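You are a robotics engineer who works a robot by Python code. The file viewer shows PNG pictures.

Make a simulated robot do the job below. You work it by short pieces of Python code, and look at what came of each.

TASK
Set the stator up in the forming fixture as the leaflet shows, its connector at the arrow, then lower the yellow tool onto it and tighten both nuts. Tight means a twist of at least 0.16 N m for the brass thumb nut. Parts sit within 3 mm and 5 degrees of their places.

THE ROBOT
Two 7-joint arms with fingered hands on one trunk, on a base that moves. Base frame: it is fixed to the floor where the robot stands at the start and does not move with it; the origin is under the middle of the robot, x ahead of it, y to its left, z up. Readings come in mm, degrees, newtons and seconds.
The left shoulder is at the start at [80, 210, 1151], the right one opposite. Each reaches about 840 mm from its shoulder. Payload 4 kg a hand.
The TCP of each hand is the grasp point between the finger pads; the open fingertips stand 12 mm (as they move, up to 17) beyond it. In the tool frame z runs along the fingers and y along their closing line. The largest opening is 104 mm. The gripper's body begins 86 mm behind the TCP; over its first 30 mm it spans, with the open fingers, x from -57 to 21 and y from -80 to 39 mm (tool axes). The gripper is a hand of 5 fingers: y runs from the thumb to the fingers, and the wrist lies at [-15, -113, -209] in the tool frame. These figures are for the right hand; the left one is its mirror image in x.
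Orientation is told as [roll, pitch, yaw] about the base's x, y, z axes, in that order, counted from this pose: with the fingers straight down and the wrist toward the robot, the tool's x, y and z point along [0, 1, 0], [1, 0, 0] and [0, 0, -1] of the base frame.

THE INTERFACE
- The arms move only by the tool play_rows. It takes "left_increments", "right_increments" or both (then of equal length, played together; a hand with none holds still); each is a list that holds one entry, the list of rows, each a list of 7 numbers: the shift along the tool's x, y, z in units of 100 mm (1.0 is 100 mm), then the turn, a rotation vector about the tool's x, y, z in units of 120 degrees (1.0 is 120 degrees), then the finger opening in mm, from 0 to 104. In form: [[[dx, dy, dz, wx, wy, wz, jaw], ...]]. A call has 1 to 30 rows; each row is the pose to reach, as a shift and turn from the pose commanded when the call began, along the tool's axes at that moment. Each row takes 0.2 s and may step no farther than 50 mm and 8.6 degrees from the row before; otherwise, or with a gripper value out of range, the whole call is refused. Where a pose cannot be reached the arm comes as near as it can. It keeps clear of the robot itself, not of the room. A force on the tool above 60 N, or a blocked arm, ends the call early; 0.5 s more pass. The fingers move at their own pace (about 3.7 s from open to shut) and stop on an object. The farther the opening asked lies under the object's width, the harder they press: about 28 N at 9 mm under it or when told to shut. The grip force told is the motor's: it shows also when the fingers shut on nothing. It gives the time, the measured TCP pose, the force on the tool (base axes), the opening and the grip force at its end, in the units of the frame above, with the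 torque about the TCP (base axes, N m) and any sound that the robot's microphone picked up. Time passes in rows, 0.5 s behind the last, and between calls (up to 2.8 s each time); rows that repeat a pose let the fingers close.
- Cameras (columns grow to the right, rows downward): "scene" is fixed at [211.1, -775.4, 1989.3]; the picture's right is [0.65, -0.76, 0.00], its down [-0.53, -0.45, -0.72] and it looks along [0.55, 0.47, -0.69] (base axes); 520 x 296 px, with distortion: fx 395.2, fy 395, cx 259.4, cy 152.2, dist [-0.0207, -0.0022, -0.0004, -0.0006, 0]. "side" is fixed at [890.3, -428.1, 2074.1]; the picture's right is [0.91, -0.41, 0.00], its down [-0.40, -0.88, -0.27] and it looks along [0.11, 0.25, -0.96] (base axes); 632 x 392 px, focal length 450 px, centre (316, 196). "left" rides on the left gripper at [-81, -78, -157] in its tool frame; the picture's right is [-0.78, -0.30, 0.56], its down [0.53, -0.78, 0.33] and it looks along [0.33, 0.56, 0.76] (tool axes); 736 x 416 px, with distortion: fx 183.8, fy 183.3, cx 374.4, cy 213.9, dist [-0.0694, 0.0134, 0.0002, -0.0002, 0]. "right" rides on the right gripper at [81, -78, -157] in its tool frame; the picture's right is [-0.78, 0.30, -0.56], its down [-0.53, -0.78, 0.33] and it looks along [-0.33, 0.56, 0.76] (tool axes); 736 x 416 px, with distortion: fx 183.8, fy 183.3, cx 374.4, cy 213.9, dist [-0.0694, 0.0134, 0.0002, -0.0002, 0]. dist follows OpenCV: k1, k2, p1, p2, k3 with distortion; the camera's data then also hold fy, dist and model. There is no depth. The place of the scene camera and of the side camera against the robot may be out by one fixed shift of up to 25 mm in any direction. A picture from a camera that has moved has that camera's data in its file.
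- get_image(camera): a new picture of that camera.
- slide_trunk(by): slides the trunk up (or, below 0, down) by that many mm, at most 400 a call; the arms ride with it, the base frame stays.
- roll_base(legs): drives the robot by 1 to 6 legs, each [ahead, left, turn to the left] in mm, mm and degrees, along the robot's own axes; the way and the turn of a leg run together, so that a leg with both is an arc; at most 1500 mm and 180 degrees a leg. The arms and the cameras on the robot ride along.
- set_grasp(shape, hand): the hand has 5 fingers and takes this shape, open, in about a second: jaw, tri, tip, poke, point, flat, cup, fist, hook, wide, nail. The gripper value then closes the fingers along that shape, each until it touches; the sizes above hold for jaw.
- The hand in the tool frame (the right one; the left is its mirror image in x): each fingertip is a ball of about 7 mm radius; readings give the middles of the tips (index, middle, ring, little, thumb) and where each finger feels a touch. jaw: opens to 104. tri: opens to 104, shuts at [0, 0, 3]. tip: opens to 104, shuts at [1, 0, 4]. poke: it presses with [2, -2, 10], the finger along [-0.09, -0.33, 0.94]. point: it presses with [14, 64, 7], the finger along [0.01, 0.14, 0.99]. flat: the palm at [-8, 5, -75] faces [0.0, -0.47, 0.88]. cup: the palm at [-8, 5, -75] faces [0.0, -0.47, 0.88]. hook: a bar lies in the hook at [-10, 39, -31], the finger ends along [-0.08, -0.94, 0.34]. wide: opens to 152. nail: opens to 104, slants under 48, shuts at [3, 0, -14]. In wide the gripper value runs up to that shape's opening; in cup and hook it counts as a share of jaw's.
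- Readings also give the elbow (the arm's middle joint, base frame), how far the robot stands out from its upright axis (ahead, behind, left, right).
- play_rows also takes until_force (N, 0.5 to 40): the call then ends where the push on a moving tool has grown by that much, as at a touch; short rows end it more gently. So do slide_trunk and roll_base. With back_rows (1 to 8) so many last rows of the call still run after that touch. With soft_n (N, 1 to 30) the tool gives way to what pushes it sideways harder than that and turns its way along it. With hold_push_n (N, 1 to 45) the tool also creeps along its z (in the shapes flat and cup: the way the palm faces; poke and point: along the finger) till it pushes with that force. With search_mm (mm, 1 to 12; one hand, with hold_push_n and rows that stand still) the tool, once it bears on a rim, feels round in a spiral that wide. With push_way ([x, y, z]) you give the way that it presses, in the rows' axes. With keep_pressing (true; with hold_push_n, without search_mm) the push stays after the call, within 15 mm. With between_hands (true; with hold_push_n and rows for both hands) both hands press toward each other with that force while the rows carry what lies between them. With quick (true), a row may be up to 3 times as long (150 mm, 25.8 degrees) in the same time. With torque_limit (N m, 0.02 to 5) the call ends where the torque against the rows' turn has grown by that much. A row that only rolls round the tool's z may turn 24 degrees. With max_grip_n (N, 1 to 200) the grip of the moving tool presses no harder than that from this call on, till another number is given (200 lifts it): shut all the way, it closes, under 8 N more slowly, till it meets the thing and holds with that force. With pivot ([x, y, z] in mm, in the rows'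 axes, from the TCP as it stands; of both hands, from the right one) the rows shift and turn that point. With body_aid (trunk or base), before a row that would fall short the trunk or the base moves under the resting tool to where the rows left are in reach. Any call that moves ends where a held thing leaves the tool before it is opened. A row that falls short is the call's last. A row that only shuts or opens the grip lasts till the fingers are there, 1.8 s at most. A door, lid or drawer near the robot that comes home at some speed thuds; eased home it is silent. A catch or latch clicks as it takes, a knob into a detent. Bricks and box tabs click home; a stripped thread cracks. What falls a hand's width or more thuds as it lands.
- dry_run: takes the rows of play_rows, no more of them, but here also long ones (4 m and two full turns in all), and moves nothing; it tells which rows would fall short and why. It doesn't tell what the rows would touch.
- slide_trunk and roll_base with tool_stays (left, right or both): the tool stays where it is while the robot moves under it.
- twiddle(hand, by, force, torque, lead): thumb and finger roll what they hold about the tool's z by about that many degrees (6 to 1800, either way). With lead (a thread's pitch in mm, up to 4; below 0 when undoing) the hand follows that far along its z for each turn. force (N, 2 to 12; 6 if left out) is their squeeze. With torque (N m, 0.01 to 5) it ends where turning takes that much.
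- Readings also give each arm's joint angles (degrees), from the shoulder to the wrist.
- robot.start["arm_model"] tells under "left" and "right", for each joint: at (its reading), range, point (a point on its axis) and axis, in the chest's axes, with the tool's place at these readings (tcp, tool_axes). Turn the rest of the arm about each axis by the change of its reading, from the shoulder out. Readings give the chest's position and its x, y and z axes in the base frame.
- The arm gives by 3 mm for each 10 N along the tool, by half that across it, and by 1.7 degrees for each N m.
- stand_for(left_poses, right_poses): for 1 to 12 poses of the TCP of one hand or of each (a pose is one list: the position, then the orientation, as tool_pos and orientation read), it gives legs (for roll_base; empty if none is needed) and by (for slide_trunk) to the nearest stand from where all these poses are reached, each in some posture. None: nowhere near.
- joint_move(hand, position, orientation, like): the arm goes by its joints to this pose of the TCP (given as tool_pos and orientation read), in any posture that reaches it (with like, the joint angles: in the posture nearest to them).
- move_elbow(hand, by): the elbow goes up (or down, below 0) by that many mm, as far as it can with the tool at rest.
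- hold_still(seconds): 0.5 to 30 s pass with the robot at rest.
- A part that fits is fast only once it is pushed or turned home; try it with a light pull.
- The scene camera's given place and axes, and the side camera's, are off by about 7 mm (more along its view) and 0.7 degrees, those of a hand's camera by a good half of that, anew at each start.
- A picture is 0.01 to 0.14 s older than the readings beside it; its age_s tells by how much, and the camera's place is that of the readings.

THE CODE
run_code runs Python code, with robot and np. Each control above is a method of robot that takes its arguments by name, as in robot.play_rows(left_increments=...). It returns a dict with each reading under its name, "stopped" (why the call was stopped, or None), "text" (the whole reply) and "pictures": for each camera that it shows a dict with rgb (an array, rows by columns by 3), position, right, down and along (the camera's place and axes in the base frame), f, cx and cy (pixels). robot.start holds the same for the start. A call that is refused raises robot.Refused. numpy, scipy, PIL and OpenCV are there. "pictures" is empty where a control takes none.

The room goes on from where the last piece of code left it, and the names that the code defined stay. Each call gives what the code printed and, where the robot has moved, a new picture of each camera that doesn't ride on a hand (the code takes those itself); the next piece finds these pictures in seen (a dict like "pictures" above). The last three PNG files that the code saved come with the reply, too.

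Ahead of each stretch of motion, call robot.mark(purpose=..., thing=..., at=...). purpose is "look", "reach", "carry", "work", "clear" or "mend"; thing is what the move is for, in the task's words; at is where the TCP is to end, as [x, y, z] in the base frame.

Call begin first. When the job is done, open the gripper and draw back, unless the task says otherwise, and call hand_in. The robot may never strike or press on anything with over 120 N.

Request:
begin()

```text
The code runs in /workdir/runs/start0.
time_s: 0.0
left_tool_pos: [542.1, 81.4, 1052.5]
left_orientation: [0.1, 0.0, 0.0]
left_ft_force: [-0.8, 0.6, -0.5]
left_torque: [-0.02, -0.03, 0.01]
left_opening: 103.7
left_finger_force: 0.1
left_shape: jaw
left_fingertips: [[-6.6, 58.7, 3.4], [11.6, 59.9, 4.1], [27.8, 59.9, -0.2], [43.5, 57.1, -19.4], [-0.3, -59.1, 2.2]]
left_joint angles: [-27.2, 61.2, 12.0, 93.9, -23.6, -115.4, 0.2]
left_elbow: [299.8, 87.8, 987.4]
right_tool_pos: [470.4, -384.0, 1003.5]
right_orientation: [0.1, 0.1, 0.0]
right_ft_force: [0.2, 0.3, 0.5]
right_torque: [0.03, -0.02, 0.02]
right_opening: 103.6
right_finger_force: 0.1
right_shape: jaw
right_fingertips: [[6.5, 57.7, 3.0], [-10.9, 58.7, 4.3], [-28.3, 59.1, 0.4], [-42.8, 56.8, -19.4], [-0.1, -59.2, 1.5]]
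right_joint angles: [44.3, 49.5, -12.4, 104.0, 32.2, -115.3, -9.6]
right_elbow: [231.0, -364.6, 940.1]
trunk travel left (down, up): [-526.0, 314.0]
robot x, y, heading: [0.0, 0.2, 0.1]
stands out: [618.0, 270.0, 296.0, 446.0]
chest position: [4.0, -1.4, 1150.0]
chest axes: [[1.0, 0.0, -0.0027], [0.0, 1.0, 0.0011], [0.0027, -0.0011, 1.0]]
at 0 s; pictures: scene, side
```

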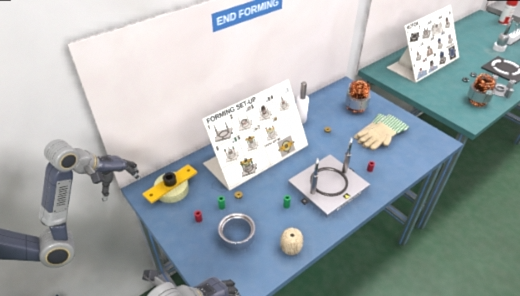

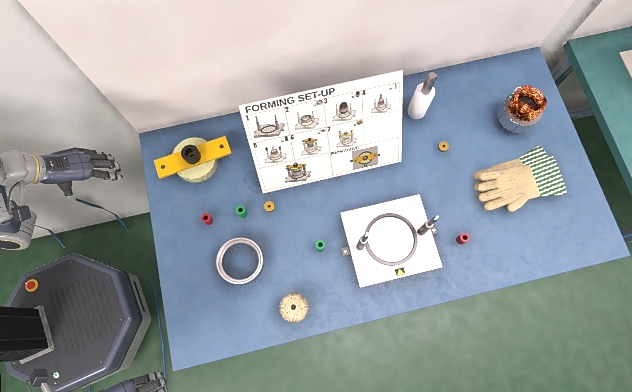

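```python
from PIL import Image
import cv2
print(robot.start.keys())
for k,v in robot.start.items():
    if k not in('pictures','text'): print(k,v)
P={}
for c in ['scene','side','left','right']:
    r=robot.get_image(camera=c)
    p=r['pictures'][c]; P[c]=p
    print(c,{k:(v if k!='rgb' else v.shape) for k,v in p.items()})
def save(a,name,s=1,box=None):
    im=Image.fromarray(a.astype(np.uint8))
    if box: im=im.crop(box)
    im=im.resize((int(im.width*s),int(im.height*s)),Image.LANCZOS); im.save(name)
save(P['side']['rgb'],'a.png',7,(230,60,420,200))
save(P['scene']['rgb'],'b.png',9,(195,70,320,195))
save(P['left']['rgb'],'c.png',2)
```

```text
dict_keys(['stopped', 'text', 'time_s', 'left_tool_pos', 'left_orientation', 'left_ft_force', 'left_torque', 'left_opening', 'left_finger_force', 'left_shape', 'left_fingertips', 'left_joint angles', 'left_elbow', 'right_tool_pos', 'right_orientation', 'right_ft_force', 'right_torque', 'right_opening', 'right_finger_force', 'right_shape', 'right_fingertips', 'right_joint angles', 'right_elbow', 'trunk travel left (down, up)', 'robot x, y, heading', 'stands out', 'chest position', 'chest axes', 'pictures', 'arm_model'])
stopped None
time_s 0.0
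left_tool_pos [542.1, 81.4, 1052.5]
left_orientation [0.1, 0.0, 0.0]
left_ft_force [-0.8, 0.6, -0.5]
left_torque [-0.02, -0.03, 0.01]
left_opening 103.7
left_finger_force 0.1
left_shape jaw
left_fingertips [[-6.6, 58.7, 3.4], [11.6, 59.9, 4.1], [27.8, 59.9, -0.2], [43.5, 57.1, -19.4], [-0.3, -59.1, 2.2]]
left_joint angles [-27.2, 61.2, 12.0, 93.9, -23.6, -115.4, 0.2]
left_elbow [299.8, 87.8, 987.4]
right_tool_pos [470.4, -384.0, 1003.5]
right_orientation [0.1, 0.1, 0.0]
right_ft_force [0.2, 0.3, 0.5]
right_torque [0.03, -0.02, 0.02]
right_opening 103.6
right_finger_force 0.1
right_shape jaw
right_fingertips [[6.5, 57.7, 3.0], [-10.9, 58.7, 4.3], [-28.3, 59.1, 0.4], [-42.8, 56.8, -19.4], [-0.1, -59.2, 1.5]]
right_joint angles [44.3, 49.5, -12.4, 104.0, 32.2, -115.3, -9.6]
right_elbow [231.0, -364.6, 940.1]
trunk travel left (down, up) [-526.0, 314.0]
robot x, y, heading [0.0, 0.2, 0.1]
stands out [618.0, 270.0, 296.0, 446.0]
chest position [4.0, -1.4, 1150.0]
chest axes [[1.0, 0.0, -0.0027], [0.0, 1.0, 0.0011], [0.0027, -0.0011, 1.0]]
arm_model {'left': {'at': [-27.25, 61.15, 12.03, 93.86, -23.6, -115.43, 0.24], 'range': [[-107.0, 107.0], [-66.0, 124.0], [-147.0, 147.0], [2.0, 147.0], [-164.0, 164.0], [-115.0, 115.0], [-172.0, 172.0]], 'point': [[76.7, 211.4, 70.1], [76.9, 211.3, 0.1], [147.1, 175.2, -43.1], [300.6, 91.4, -161.1], [328.4, 99.3, -67.4], [422.1, 98.7, 113.9], [464.4, 98.6, 58.2]], 'axis': [[-0.0027, 0.0011, 1.0], [-0.4578, -0.889, -0.0002], [-0.78, 0.4016, 0.4799], [-0.3588, -0.9154, 0.1827], [-0.459, 0.0026, -0.8884], [-0.0033, -1.0, -0.0012], [-0.6053, 0.0011, 0.796]], 'slides': [False, False, False, False, False, False, False], 'tcp': [536.4, 83.4, -94.8], 'tool_axes': [[0.0, 1.0, -0.0013], [1.0, 0.0, 0.0043], [0.0043, -0.0013, -1.0]]}, 'right': {'at': [44.33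, 49.55, -12.39, 104.02, 32.23, -115.29, -9.63], 'range': [[-107.0, 107.0], [-66.0, 124.0], [-147.0, 147.0], [2.0, 147.0], [-164.0, 164.0], [-115.0, 115.0], [-172.0, 172.0]], 'point': [[76.7, -208.6, 70.5], [76.9, -208.7, 0.5], [126.0, -256.6, -57.7], [228.7, -362.7, -208.4], [258.4, -365.4, -115.0], [350.4, -396.2, 64.5], [392.8, -396.2, 8.8]], 'axis': [[0.0027, -0.0011, -1.0], [-0.6988, -0.7153, -0.0011], [0.5461, -0.5325, -0.6467], [-0.5834, -0.7957, 0.1626], [0.4509, -0.1509, 0.8797], [-0.1332, -0.9859, -0.1008], [0.6053, -0.0004, -0.796]], 'slides': [False, False, False, False, False, False, False], 'tcp': [464.8, -381.3, -144.2], 'tool_axes': [[0.0001, 1.0, -0.0005], [1.0, -0.0001, 0.0044], [0.0044, -0.0005, -1.0]]}}
scene {'position': array([ 211.1, -775.4, 1989.3]), 'right': array([ 0.6478, -0.7618,  0.    ]), 'down': array([-0.5257, -0.4471, -0.7237]), 'along': array([ 0.5513,  0.4688, -0.6901]), 'f': 395.2, 'cx': 259.4, 'cy': 152.2, 'fy': 395.0, 'dist': array([-0.0207, -0.0022, -0.0004, -0.0006,  0.    ]), 'model': 'radial', 'age_s': 0.106, 'rgb': (296, 520, 3)}
side {'position': array([ 890.3, -428.1, 2074.1]), 'right': array([ 0.9117, -0.4109,  0.    ]), 'down': array([-0.3953, -0.8771, -0.273 ]), 'along': array([ 0.1122,  0.2489, -0.962 ]), 'f': 450.3, 'cx': 316.0, 'cy': 196.0, 'age_s': 0.103, 'rgb': (392, 632, 3)}
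left {'position': array([4.6540e+02, 1.0000e-01, 1.2106e+03]), 'right': array([-0.2976, -0.7762, -0.556 ]), 'down': array([-0.7775,  0.5349, -0.3308]), 'along': array([ 0.5541,  0.3338, -0.7626]), 'f': 183.8, 'cx': 374.4, 'cy': 213.9, 'fy': 183.3, 'dist': array([-0.0694,  0.0134,  0.0002, -0.0002,  0.    ]), 'model': 'radial', 'age_s': 0.033, 'rgb': (416, 736, 3)}
right {'position': array([ 393.1, -304.4, 1160.4]), 'right': array([ 0.2948, -0.7773,  0.5558]), 'down': array([-0.7778, -0.533 , -0.3329]), 'along': array([ 0.5549, -0.3342, -0.7617]), 'f': 183.8, 'cx': 374.4, 'cy': 213.9, 'fy': 183.3, 'dist': array([-0.0694,  0.0134,  0.0002, -0.0002,  0.    ]), 'model': 'radial', 'age_s': 0.043, 'rgb': (416, 736, 3)}
at 0 s; pictures: a.png, b.png, c.png
```

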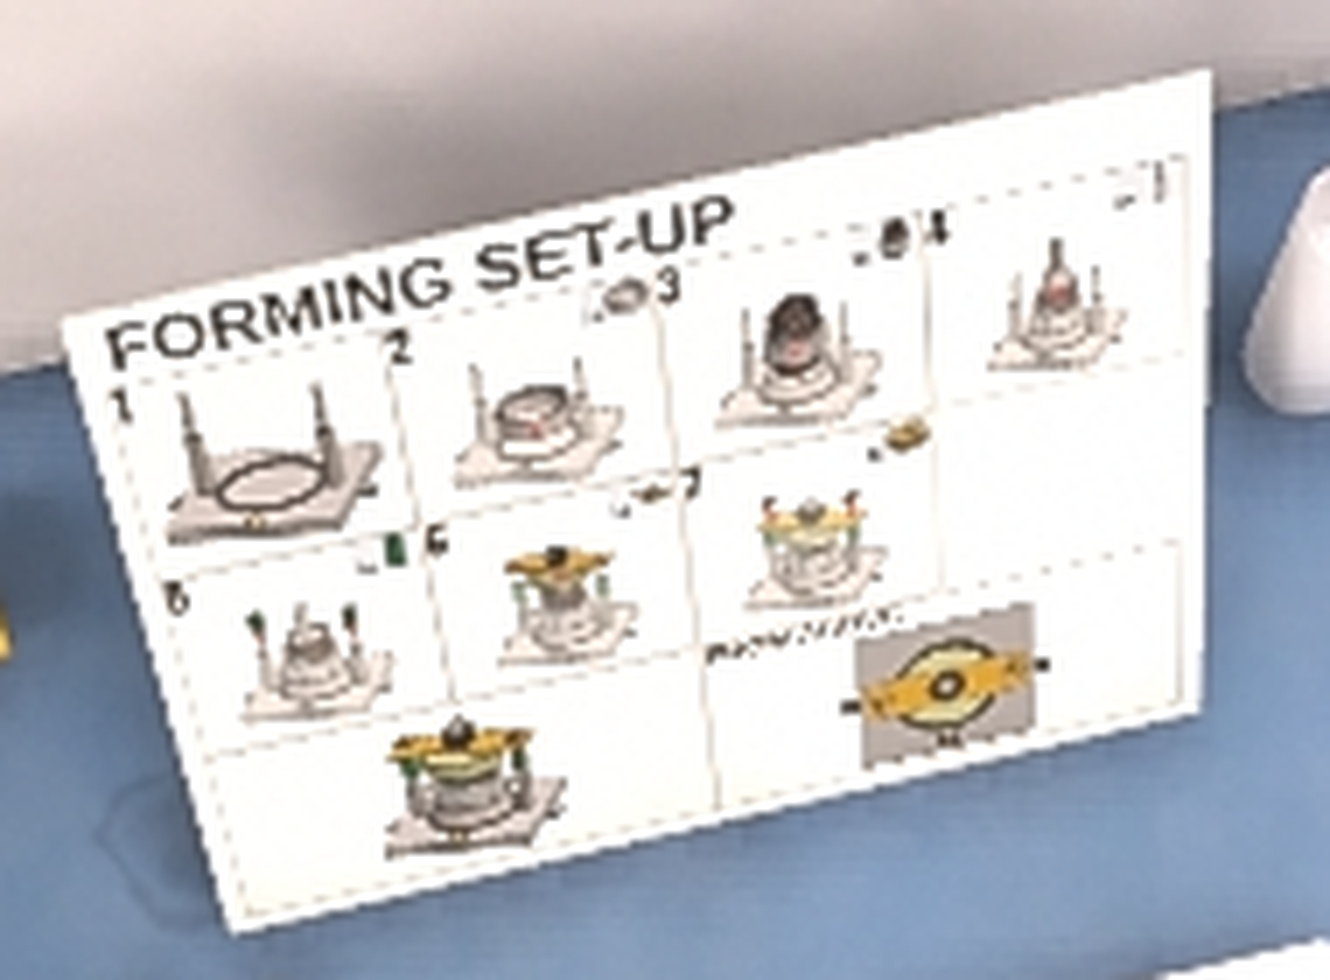

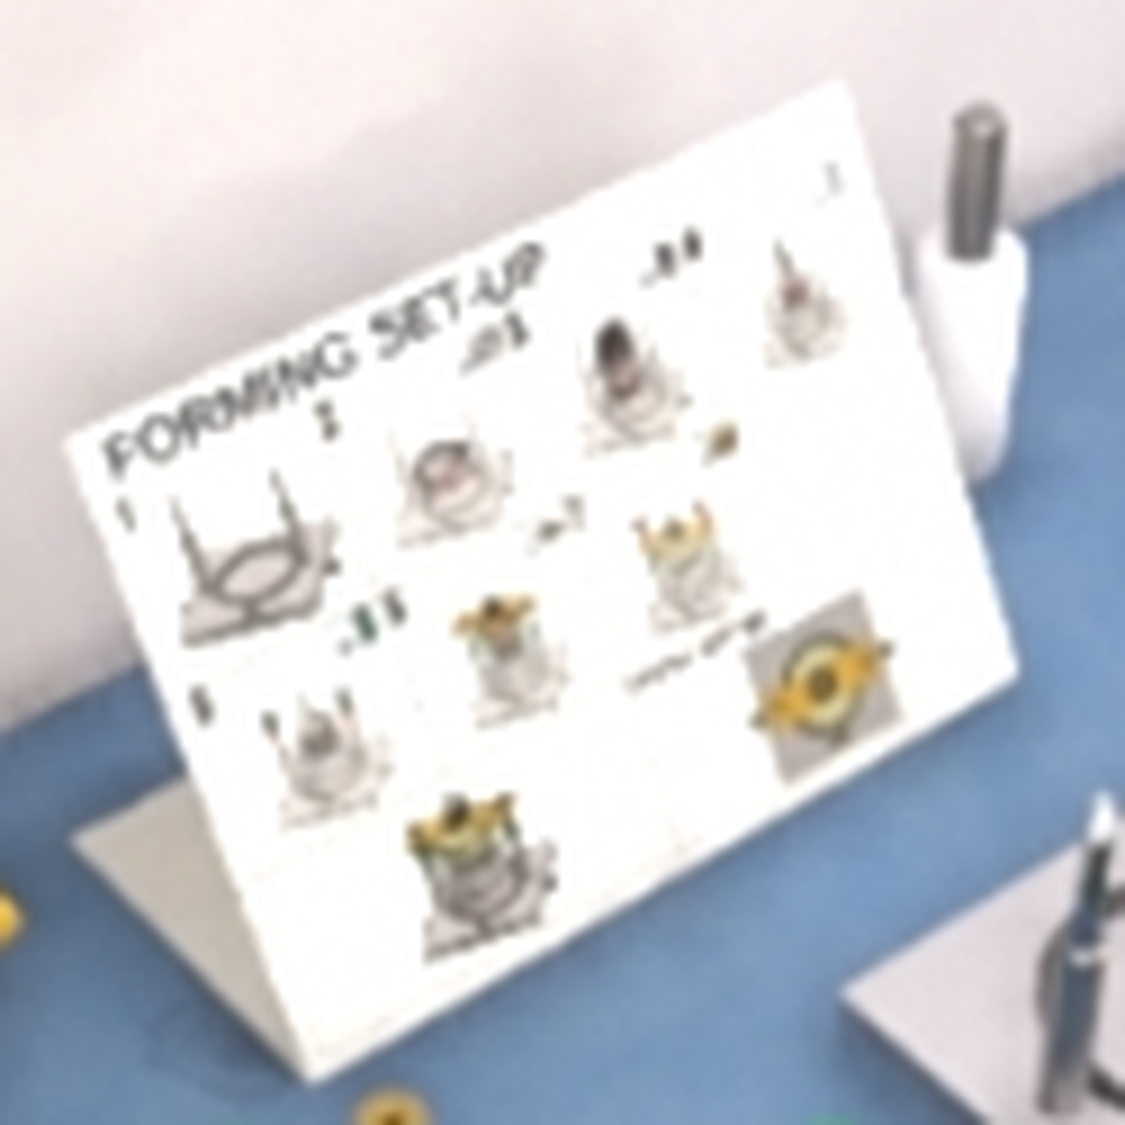

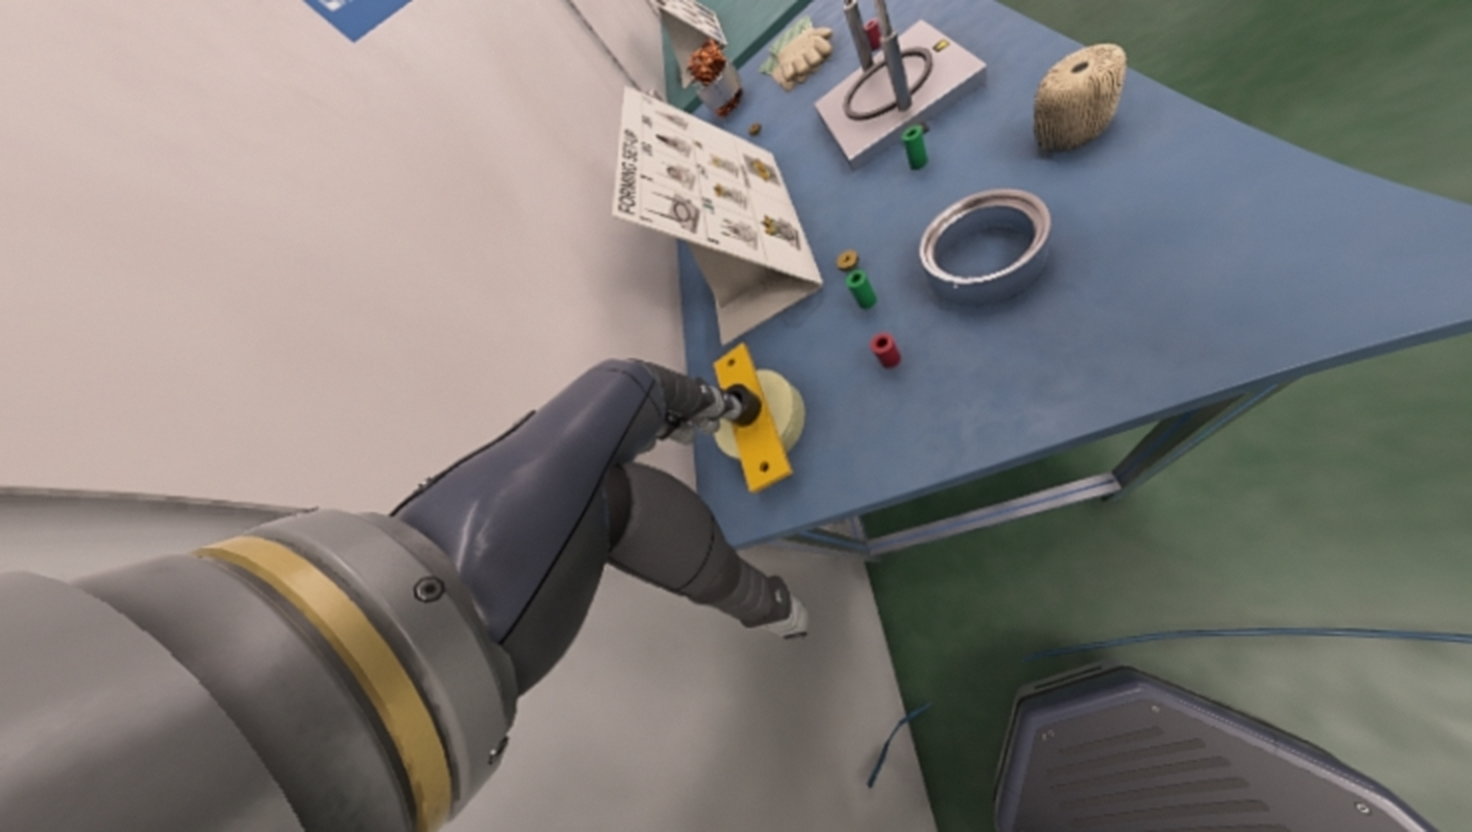

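```python
def grab(c,n=4):
    ps=[robot.get_image(camera=c)['pictures'][c] for i in range(n)]
    p=dict(ps[-1]); p['rgb']=np.mean([q['rgb'].astype(float) for q in ps],0); return p
for c in P: P[c]=grab(c,6)
P0=dict(P)
save(P['side']['rgb'],'a.png',3)
save(P['scene']['rgb'],'b.png',3.5)
save(P['right']['rgb'],'c.png',2)
```

```text
at 0 s; pictures: a.png, b.png, c.png
```

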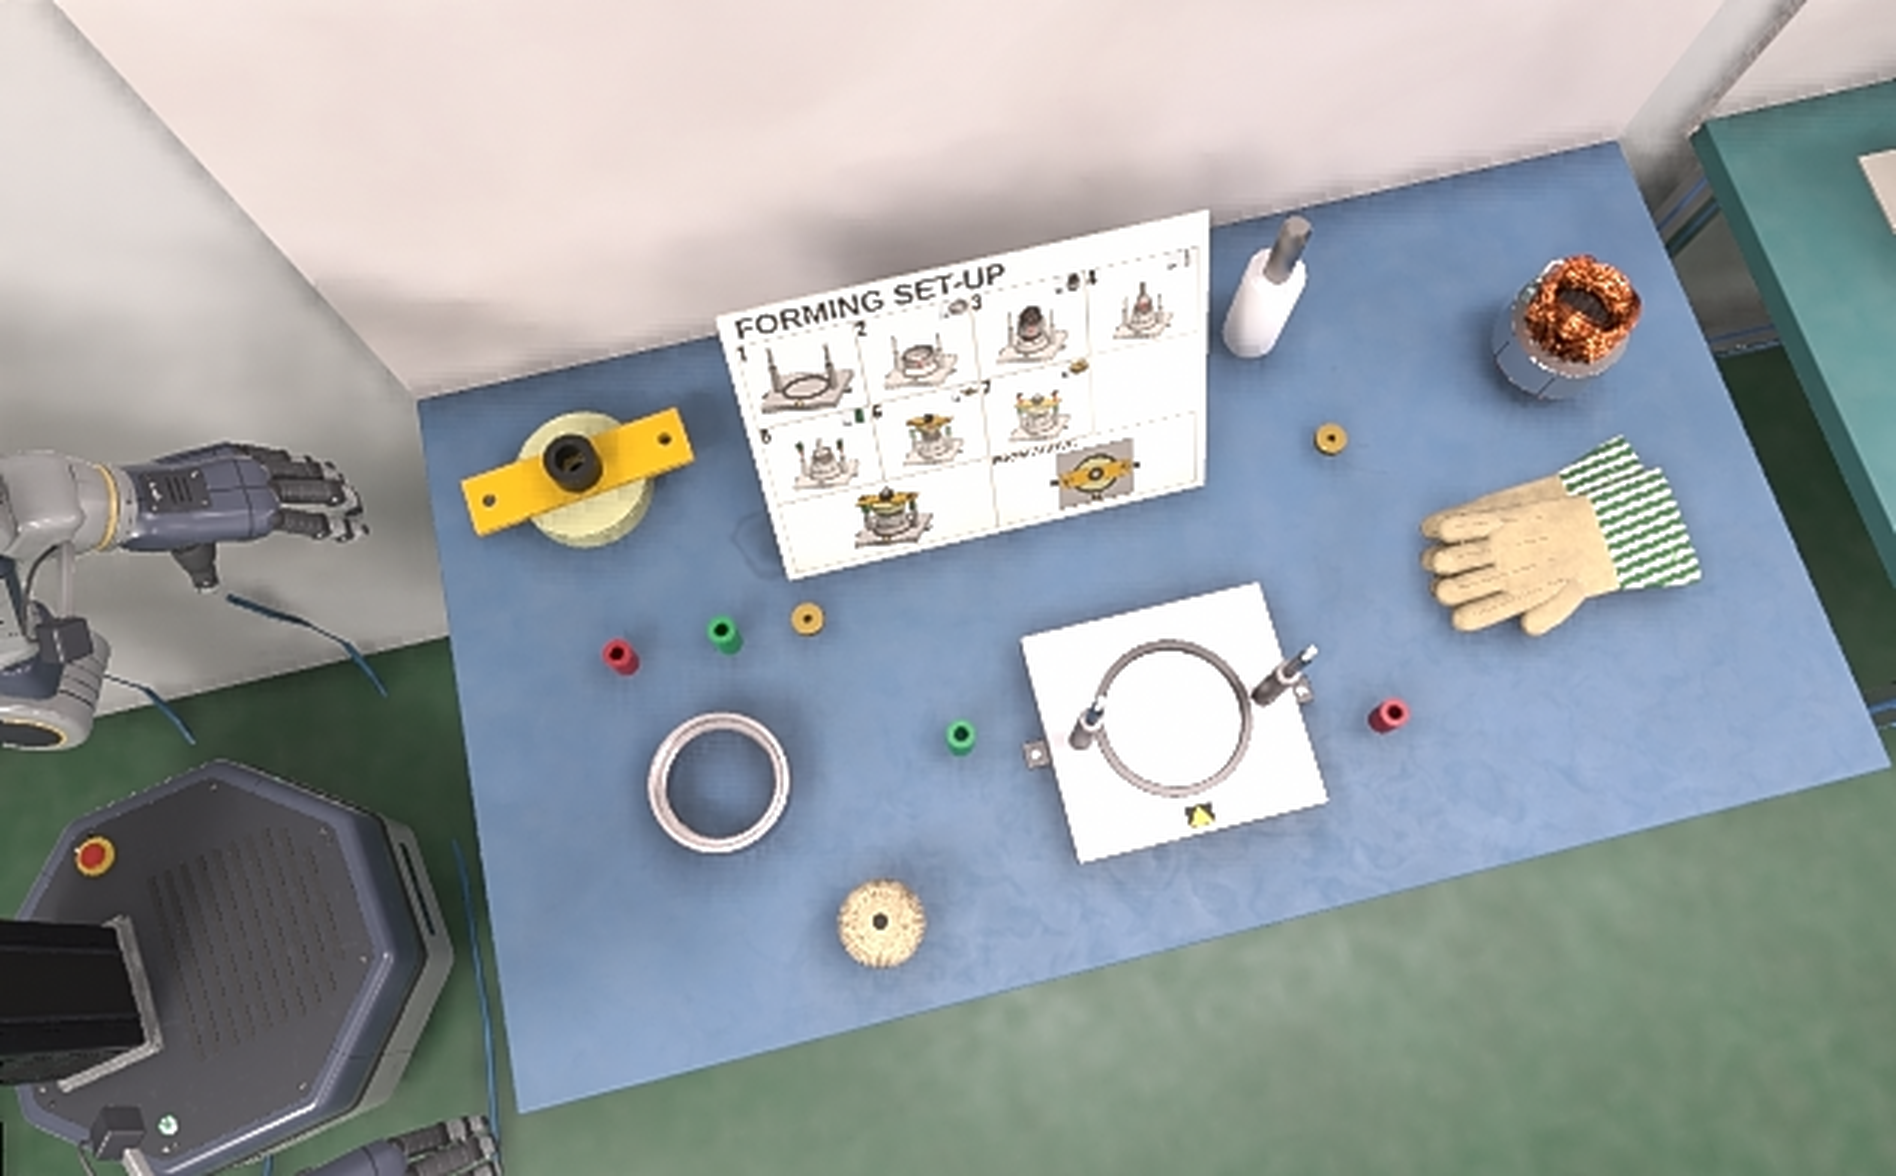

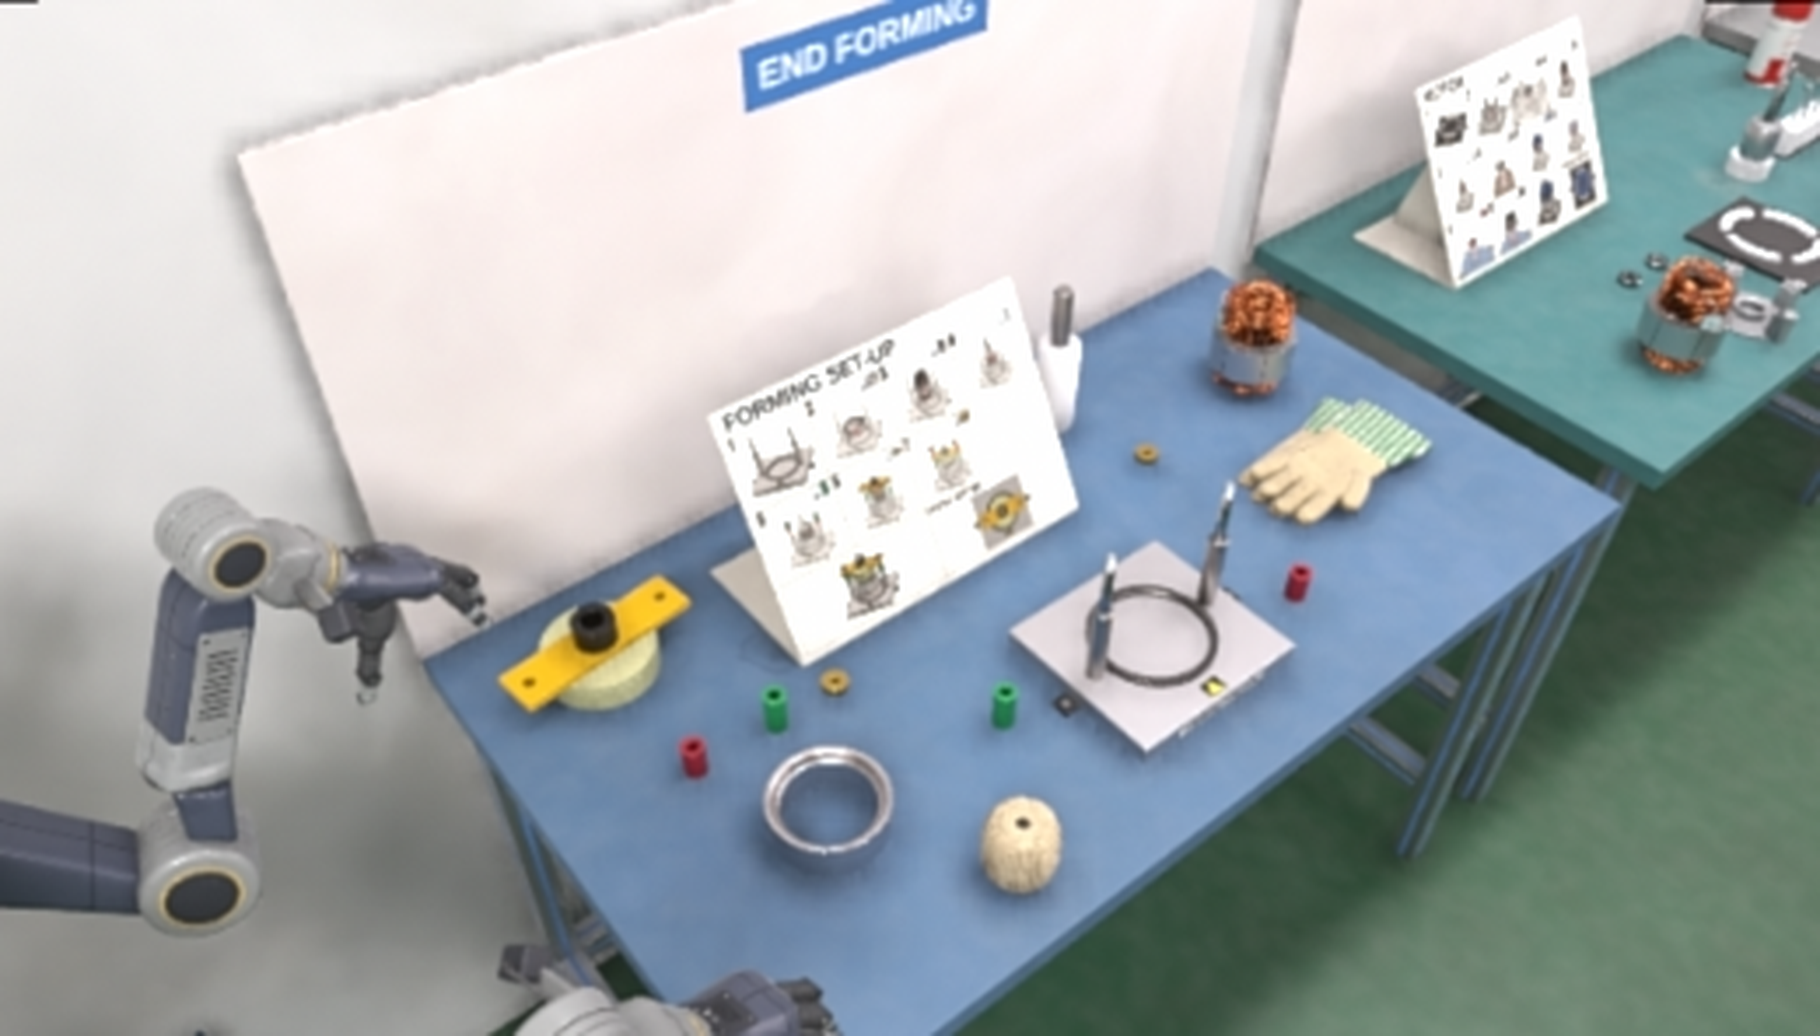

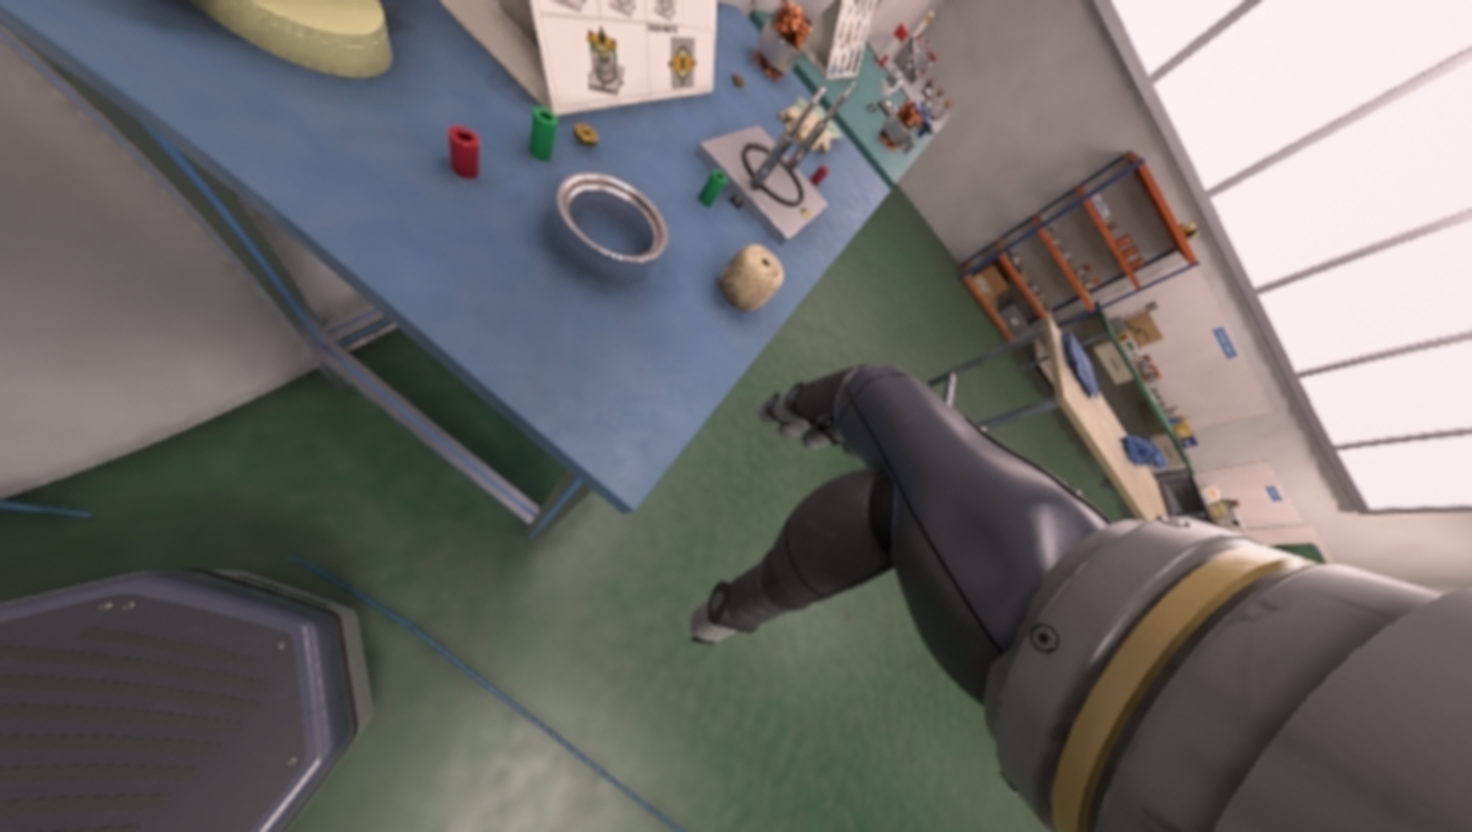

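```python
from scipy.spatial.transform import Rotation as Rot
from scipy.optimize import least_squares
np.set_printoptions(precision=1,suppress=True,linewidth=160)
def Kd(p):
    K=np.array([[p['f'],0,p['cx']],[0,p.get('fy',p['f']),p['cy']],[0,0,1.]]); d=np.array(p.get('dist',np.zeros(5)),float); return K,d
def Rc(p):
    M=np.array([p['right'],p['down'],p['along']]).T
    u,s,vt=np.linalg.svd(M); return u@vt
def proj(p,X):
    X=np.atleast_2d(np.array(X,float)); q=(X-p['position'])@Rc(p)
    K,d=Kd(p); x=q[:,0]/q[:,2]; y=q[:,1]/q[:,2]; r2=x*x+y*y
    k=1+d[0]*r2+d[1]*r2*r2+d[4]*r2**3
    xd=x*k+2*d[2]*x*y+d[3]*(r2+2*x*x); yd=y*k+d[2]*(r2+2*y*y)+2*d[3]*x*y
    return np.c_[K[0,0]*xd+K[0,2],K[1,1]*yd+K[1,2]]
def ray(p,uv):
    K,d=Kd(p)
    q=cv2.undistortPointsIter(np.array([[uv]],float),K,d,None,None,(3,100,1e-9))[0,0]
    v=Rc(p)@np.array([q[0],q[1],1]); return v/np.linalg.norm(v)
def onz(p,uv,z):
    v=ray(p,uv); return p['position']+v*(z-p['position'][2])/v[2]
def tri(obs):
    A=np.zeros((3,3));b=np.zeros(3)
    for p,uv in obs:
        v=ray(p,uv);M=np.eye(3)-np.outer(v,v);A+=M;b+=M@p['position']
    X=np.linalg.solve(A,b)
    return X,[np.round(proj(p,X)[0]-uv,1) for p,uv in obs]
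# coordinates in the enlarged pictures (continuous, pixel corner = 0)
sc={'side':3,'scene':3.5,'left':2,'right':2}
O={
'tabFL':{'side':(519,1112),'right':(632,511)},
'tabBL':{'side':(417,401),'scene':(424,661),'left':(727,545)},
'tabBR':{'side':(1618,141),'scene':(1213,267)},
'tabFR':{'side':(1890,766),'scene':(1619,508),'right':(893,187)},
'plBL':{'side':(1021,638),'scene':(1010,634),'left':(849,161),'right':(699,145)},
'plBR':{'side':(1257,583),'scene':(1156,541),'left':(815,102),'right':(759,126)},
'plFR':{'side':(1328,800),'scene':(1295,646),'left':(921,20),'right':(827,203)},
'plFL':{'side':(1080,863),'scene':(1146,750),'left':(986,64),'right':(786,238)},
'nut1':{'side':(807,619),'scene':(835,681),'left':(847,259),'right':(587,133)},
'nut2':{'side':(1331,438),'scene':(1146,452),'left':(755,128),'right':(739,79)},
'g1':{'side':(721,629),'scene':(775,694),'left':(856,278),'right':(545,113)},
'g2':{'side':(961,734),'scene':(1005,691),'left':(913,132),'right':(719,175)},
'r1':{'side':(617,653),'scene':(693,746),'left':(883,343),'right':(463,134)},
'r2':{'side':(1395,712),'scene':(1301,570)},
'twine':{'side':(880,921),'scene':(1023,823),'left':(1079,67),'right':(766,262)},
'hL':{'side':(489,500),'scene':(529,682),'left':(765,467)},
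'hR':{'side':(665,439),'scene':(659,596),'left':(731,362)},
'postL':{'side':(1101,699),'scene':(1112,555),'right':(824,88)},
'postR':{'side':(1313,649),'scene':(1231,483),'right':(855,82)},
'lfTL':{'side':(717,317),'scene':(707,414),'left':(613,216)},
'lfTR':{'side':(1209,210),'scene':(1010,276),'left':(626,87)},
'lfBL':{'side':(790,580),'scene':(804,665),'left':(822,285),'right':(556,113)},
'lfBR':{'side':(1204,485),'scene':(1079,507),'right':(714,91)},
'arrow':{'side':(1200,815),'scene':(1214,686),'left':(941,45),'right':(806,213)},
'mand':{'side':(1297,226),'scene':(1064,291)},
}
for k,o in O.items():
    X,e=tri([(P0[c],np.array(uv)/sc[c]) for c,uv in o.items()]); print(k,X,e)
```

```text
tabFL [ 494.4 -380.1  793.9] [array([ 0. , -0.5]), array([0.4, 0.4])]
tabBL [629.  284.7 816.4] [array([0.9, 3.1]), array([0.5, 3.1]), array([-8. , -0.4])]
tabBR [1887.9   46.1  826.7] [array([1.7, 1.1]), array([-1.2, -0.2])]
tabFR [1772.5 -628.8  808.9] [array([1.4, 2.1]), array([-0.6, -0.2]), array([-0.4, -0.4])]
plBL [1087.1 -176.6  815.8] [array([ 2.1, -1. ]), array([-1.2,  1.4]), array([ 1.5, -0.7]), array([-0.2, -1.8])]
plBR [1316.9 -223.3  821.9] [array([ 2.3, -0.5]), array([-1.1,  1.6]), array([ 1. , -0.4]), array([-0.1, -1.8])]
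plFR [1279.  -434.5  819.5] [array([ 2.1, -0.6]), array([-1.1,  1.2]), array([ 1.3, -1.2]), array([-0.3, -1. ])]
plFL [1045.2 -389.2  819.7] [array([ 1.7, -1.5]), array([-1.,  2.]), array([ 1.3, -0.7]), array([ 0.5, -1.5])]
nut1 [907.1 -72.4 812.5] [array([ 1.8, -1.4]), array([-1.1,  2. ]), array([ 1.1, -1.4]), array([-0.8, -2. ])]
nut2 [1460.1 -117.4  810.3] [array([ 2.3, -0.7]), array([-0.9,  1.8]), array([ 0.7, -0.9]), array([-0.7, -1.8])]
g1 [829.3 -58.2 850. ] [array([ 1.6, -1.6]), array([-1.4,  2.2]), array([ 0.6, -1.8]), array([-0.3, -1.5])]
g2 [ 992.4 -241.5  848.7] [array([ 1.6, -1.2]), array([-1. ,  2.1]), array([ 0.5, -1.1]), array([ 0.2, -1.4])]
r1 [730.3 -36.2 839.9] [array([ 1.2, -1.6]), array([-1.4,  2.3]), array([ 0.4, -2.1]), array([-0.4, -1.5])]
r2 [1355.9 -391.4  861.4] [array([1.1, 0.8]), array([-0.9, -0.1])]
twine [ 859.3 -364.7  870.5] [array([ 1.8, -1.2]), array([-0.9,  2.2]), array([ 1.9, -2.1]), array([-0.2, -1.7])]
hL [669.9 151.4 855. ] [array([ 0. , -1.4]), array([-1.5,  1.7]), array([ 0.1, -3. ])]
hR [847.6 142.9 851.5] [array([ 0.5, -1.8]), array([-1.3,  1.6]), array([ 0.3, -2.1])]
postL [1093.6 -290.1 1007. ] [array([2.4, 0.4]), array([-1. ,  2.1]), array([ 0.4, -2.8])]
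postR [1267.6 -324.2 1007.7] [array([2.3, 0.6]), array([-1. ,  1.7]), array([ 0.2, -2. ])]
lfTL [ 935.3  125.  1068.5] [array([ 1.5, -2.3]), array([-1.4,  2.2]), array([-0.5, -2.7])]
lfTR [1352.8   45.8 1066.3] [array([ 2.7, -1.8]), array([-1.9,  1.8]), array([ 0. , -1.8])]
lfBL [907.3 -25.  803.6] [array([ 1.6, -1.9]), array([-1.,  2.]), array([ 1.3, -2.1]), array([-1.6, -1.7])]
lfBR [1318.4 -111.7  809.3] [array([1.9, 0.3]), array([-0.7,  1.7]), array([-0.1, -2. ])]
arrow [1164.5 -398.3  822.6] [array([ 2.2, -0.6]), array([-1. ,  1.8]), array([ 1.4, -1.4]), array([-0.5, -1.6])]
mand [1421.7    8.8 1036.2] [array([1.4, 1.1]), array([-1. , -0.3])]
at 0 s; pictures: none, as the robot has not moved
```

```python
from PIL import ImageDraw
def crop(p,box,s,grid=10,pts=None,gain=1.0):
    im=Image.fromarray(np.clip(p['rgb']*gain,0,255).astype(np.uint8)).crop(box)
    im=im.resize((int(im.width*s),int(im.height*s)),Image.BICUBIC); d=ImageDraw.Draw(im)
    if grid:
        for x in range(-(-box[0]//grid)*grid,box[2],grid):
            d.line([((x-box[0])*s,0),((x-box[0])*s,8)],fill=(255,255,0)); d.text(((x-box[0])*s+2,8),str(x),fill=(255,255,0))
        for y in range(-(-box[1]//grid)*grid,box[3],grid):
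            d.line([(0,(y-box[1])*s),(8,(y-box[1])*s)],fill=(255,255,0)); d.text((9,(y-box[1])*s-5),str(y),fill=(255,255,0))
    if pts is not None:
        for u,v in pts:
            x=(u-box[0])*s;y=(v-box[1])*s; d.ellipse([x-1.2,y-1.2,x+1.2,y+1.2],fill=(255,0,255))
    return im
def hcat(ims,name):
    W=sum(i.width for i in ims);H=max(i.height for i in ims);o=Image.new('RGB',(W,H));x=0
    for i in ims:o.paste(i,(x,0));x+=i.width
    o.save(name)
hcat([crop(P0['side'],(490,75,556,141),10),crop(P0['scene'],(335,70,381,120),13),crop(P0['left'],(335,12,380,66),12)],'a.png')
hcat([crop(P0['side'],(335,185,450,295),8),crop(P0['scene'],(283,130,378,220),10)],'b.png')
hcat([crop(P0['left'],(445,80,540,165),10),crop(P0['right'],(265,75,345,150),11)],'c.png')
```

```text
at 0 s; pictures: a.png, b.png, c.png
```

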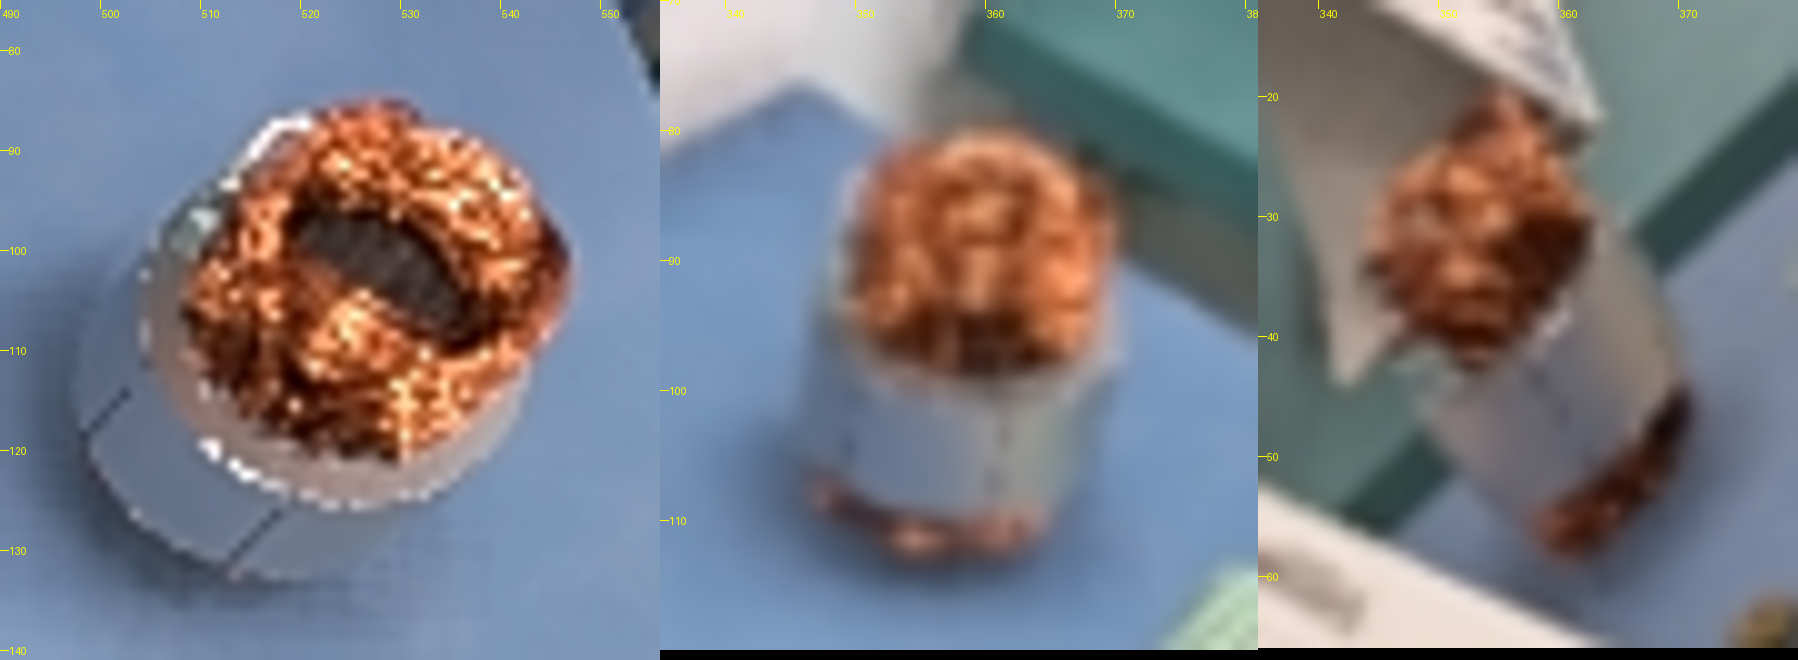

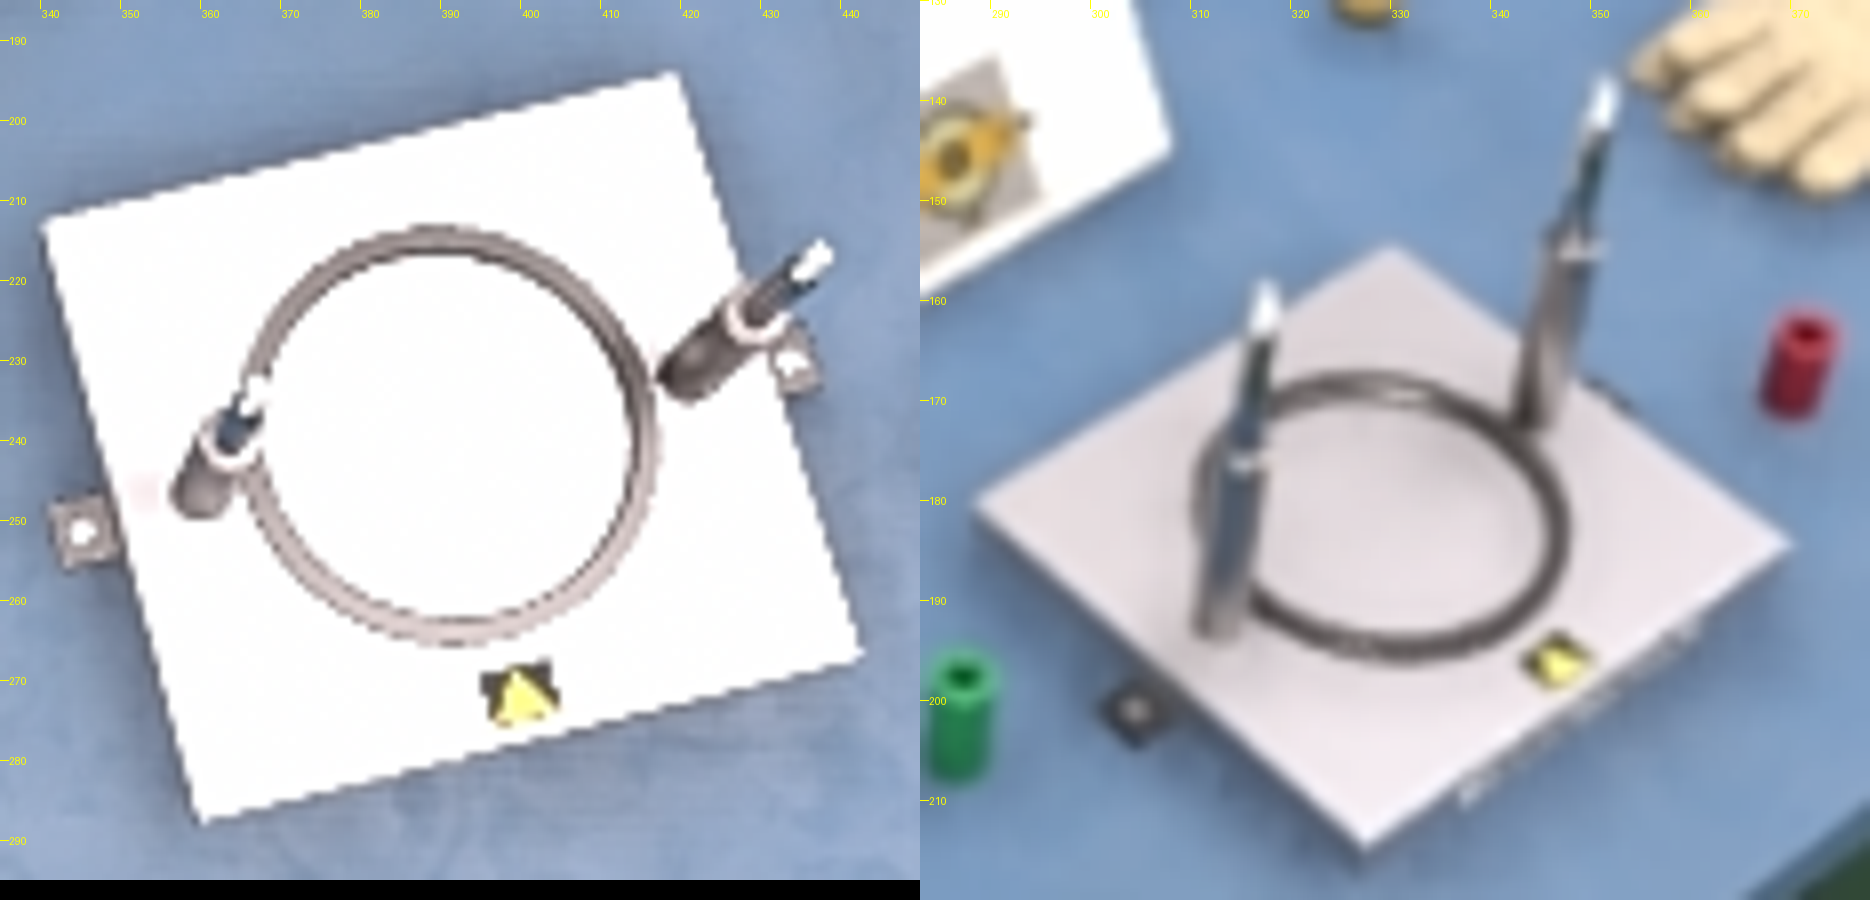

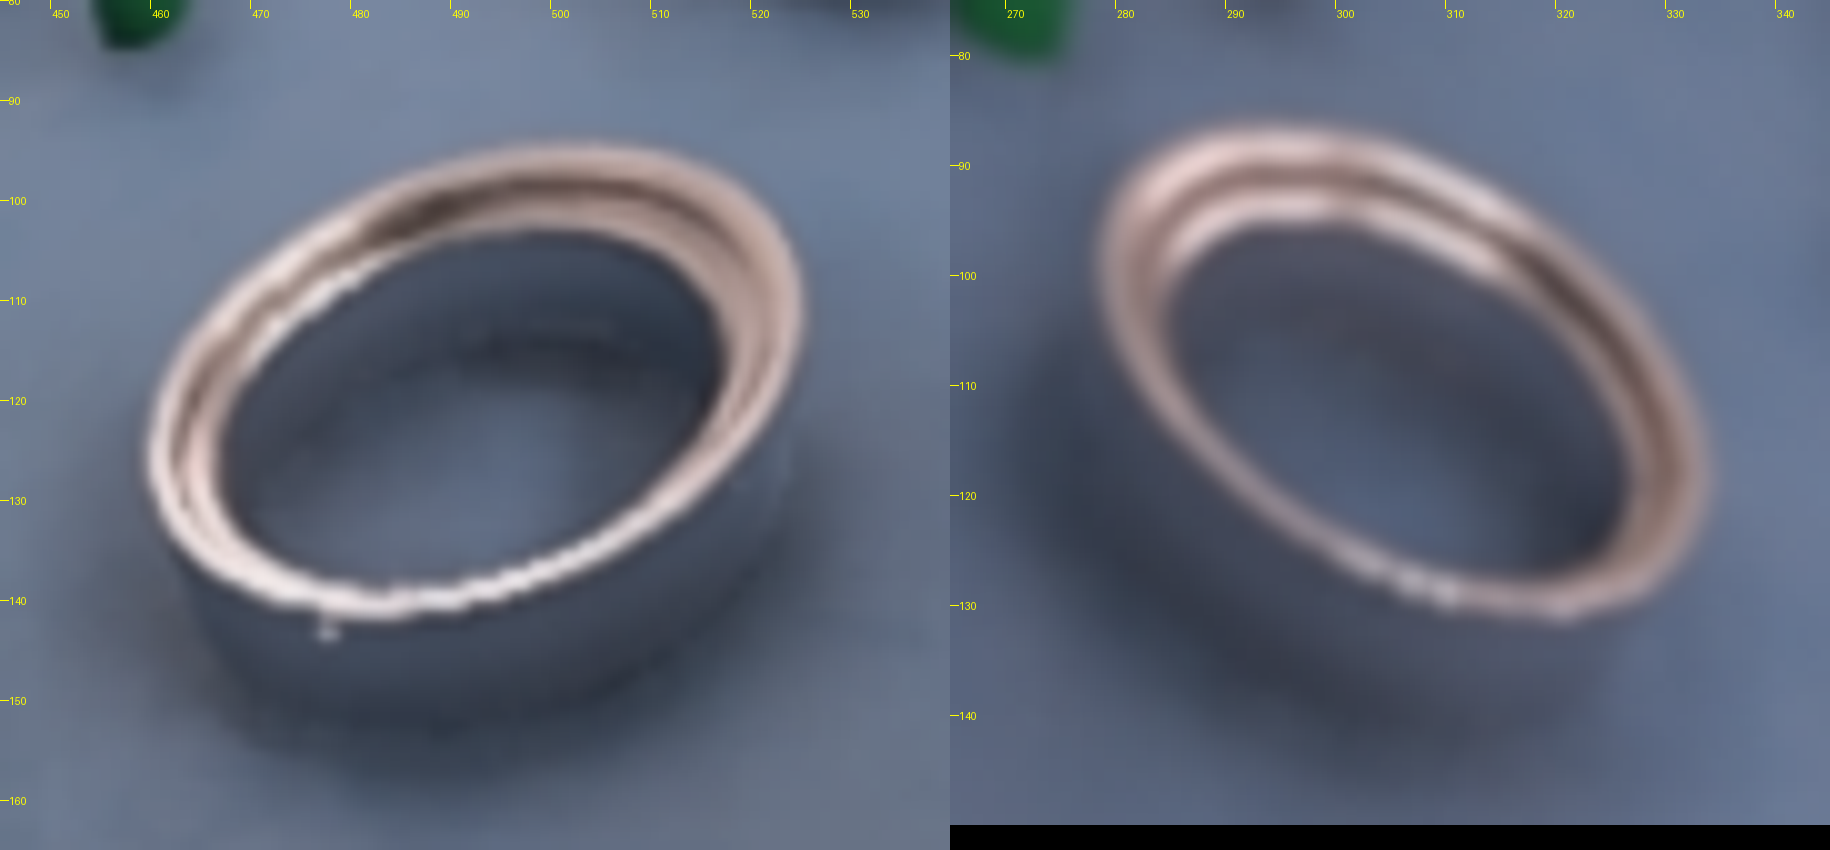

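```python
hcat([crop(P0['left'],(400,0,500,95),10),crop(P0['right'],(342,35,435,125),10)],'a.png')
hcat([crop(P0['left'],(345,115,460,255),7),crop(P0['right'],(215,40,310,100),10)],'b.png')
hcat([crop(P0['side'],(145,128,285,292),6),crop(P0['scene'],(135,155,265,255),8)],'c.png')
```

```text
at 0 s; pictures: a.png, b.png, c.png
```

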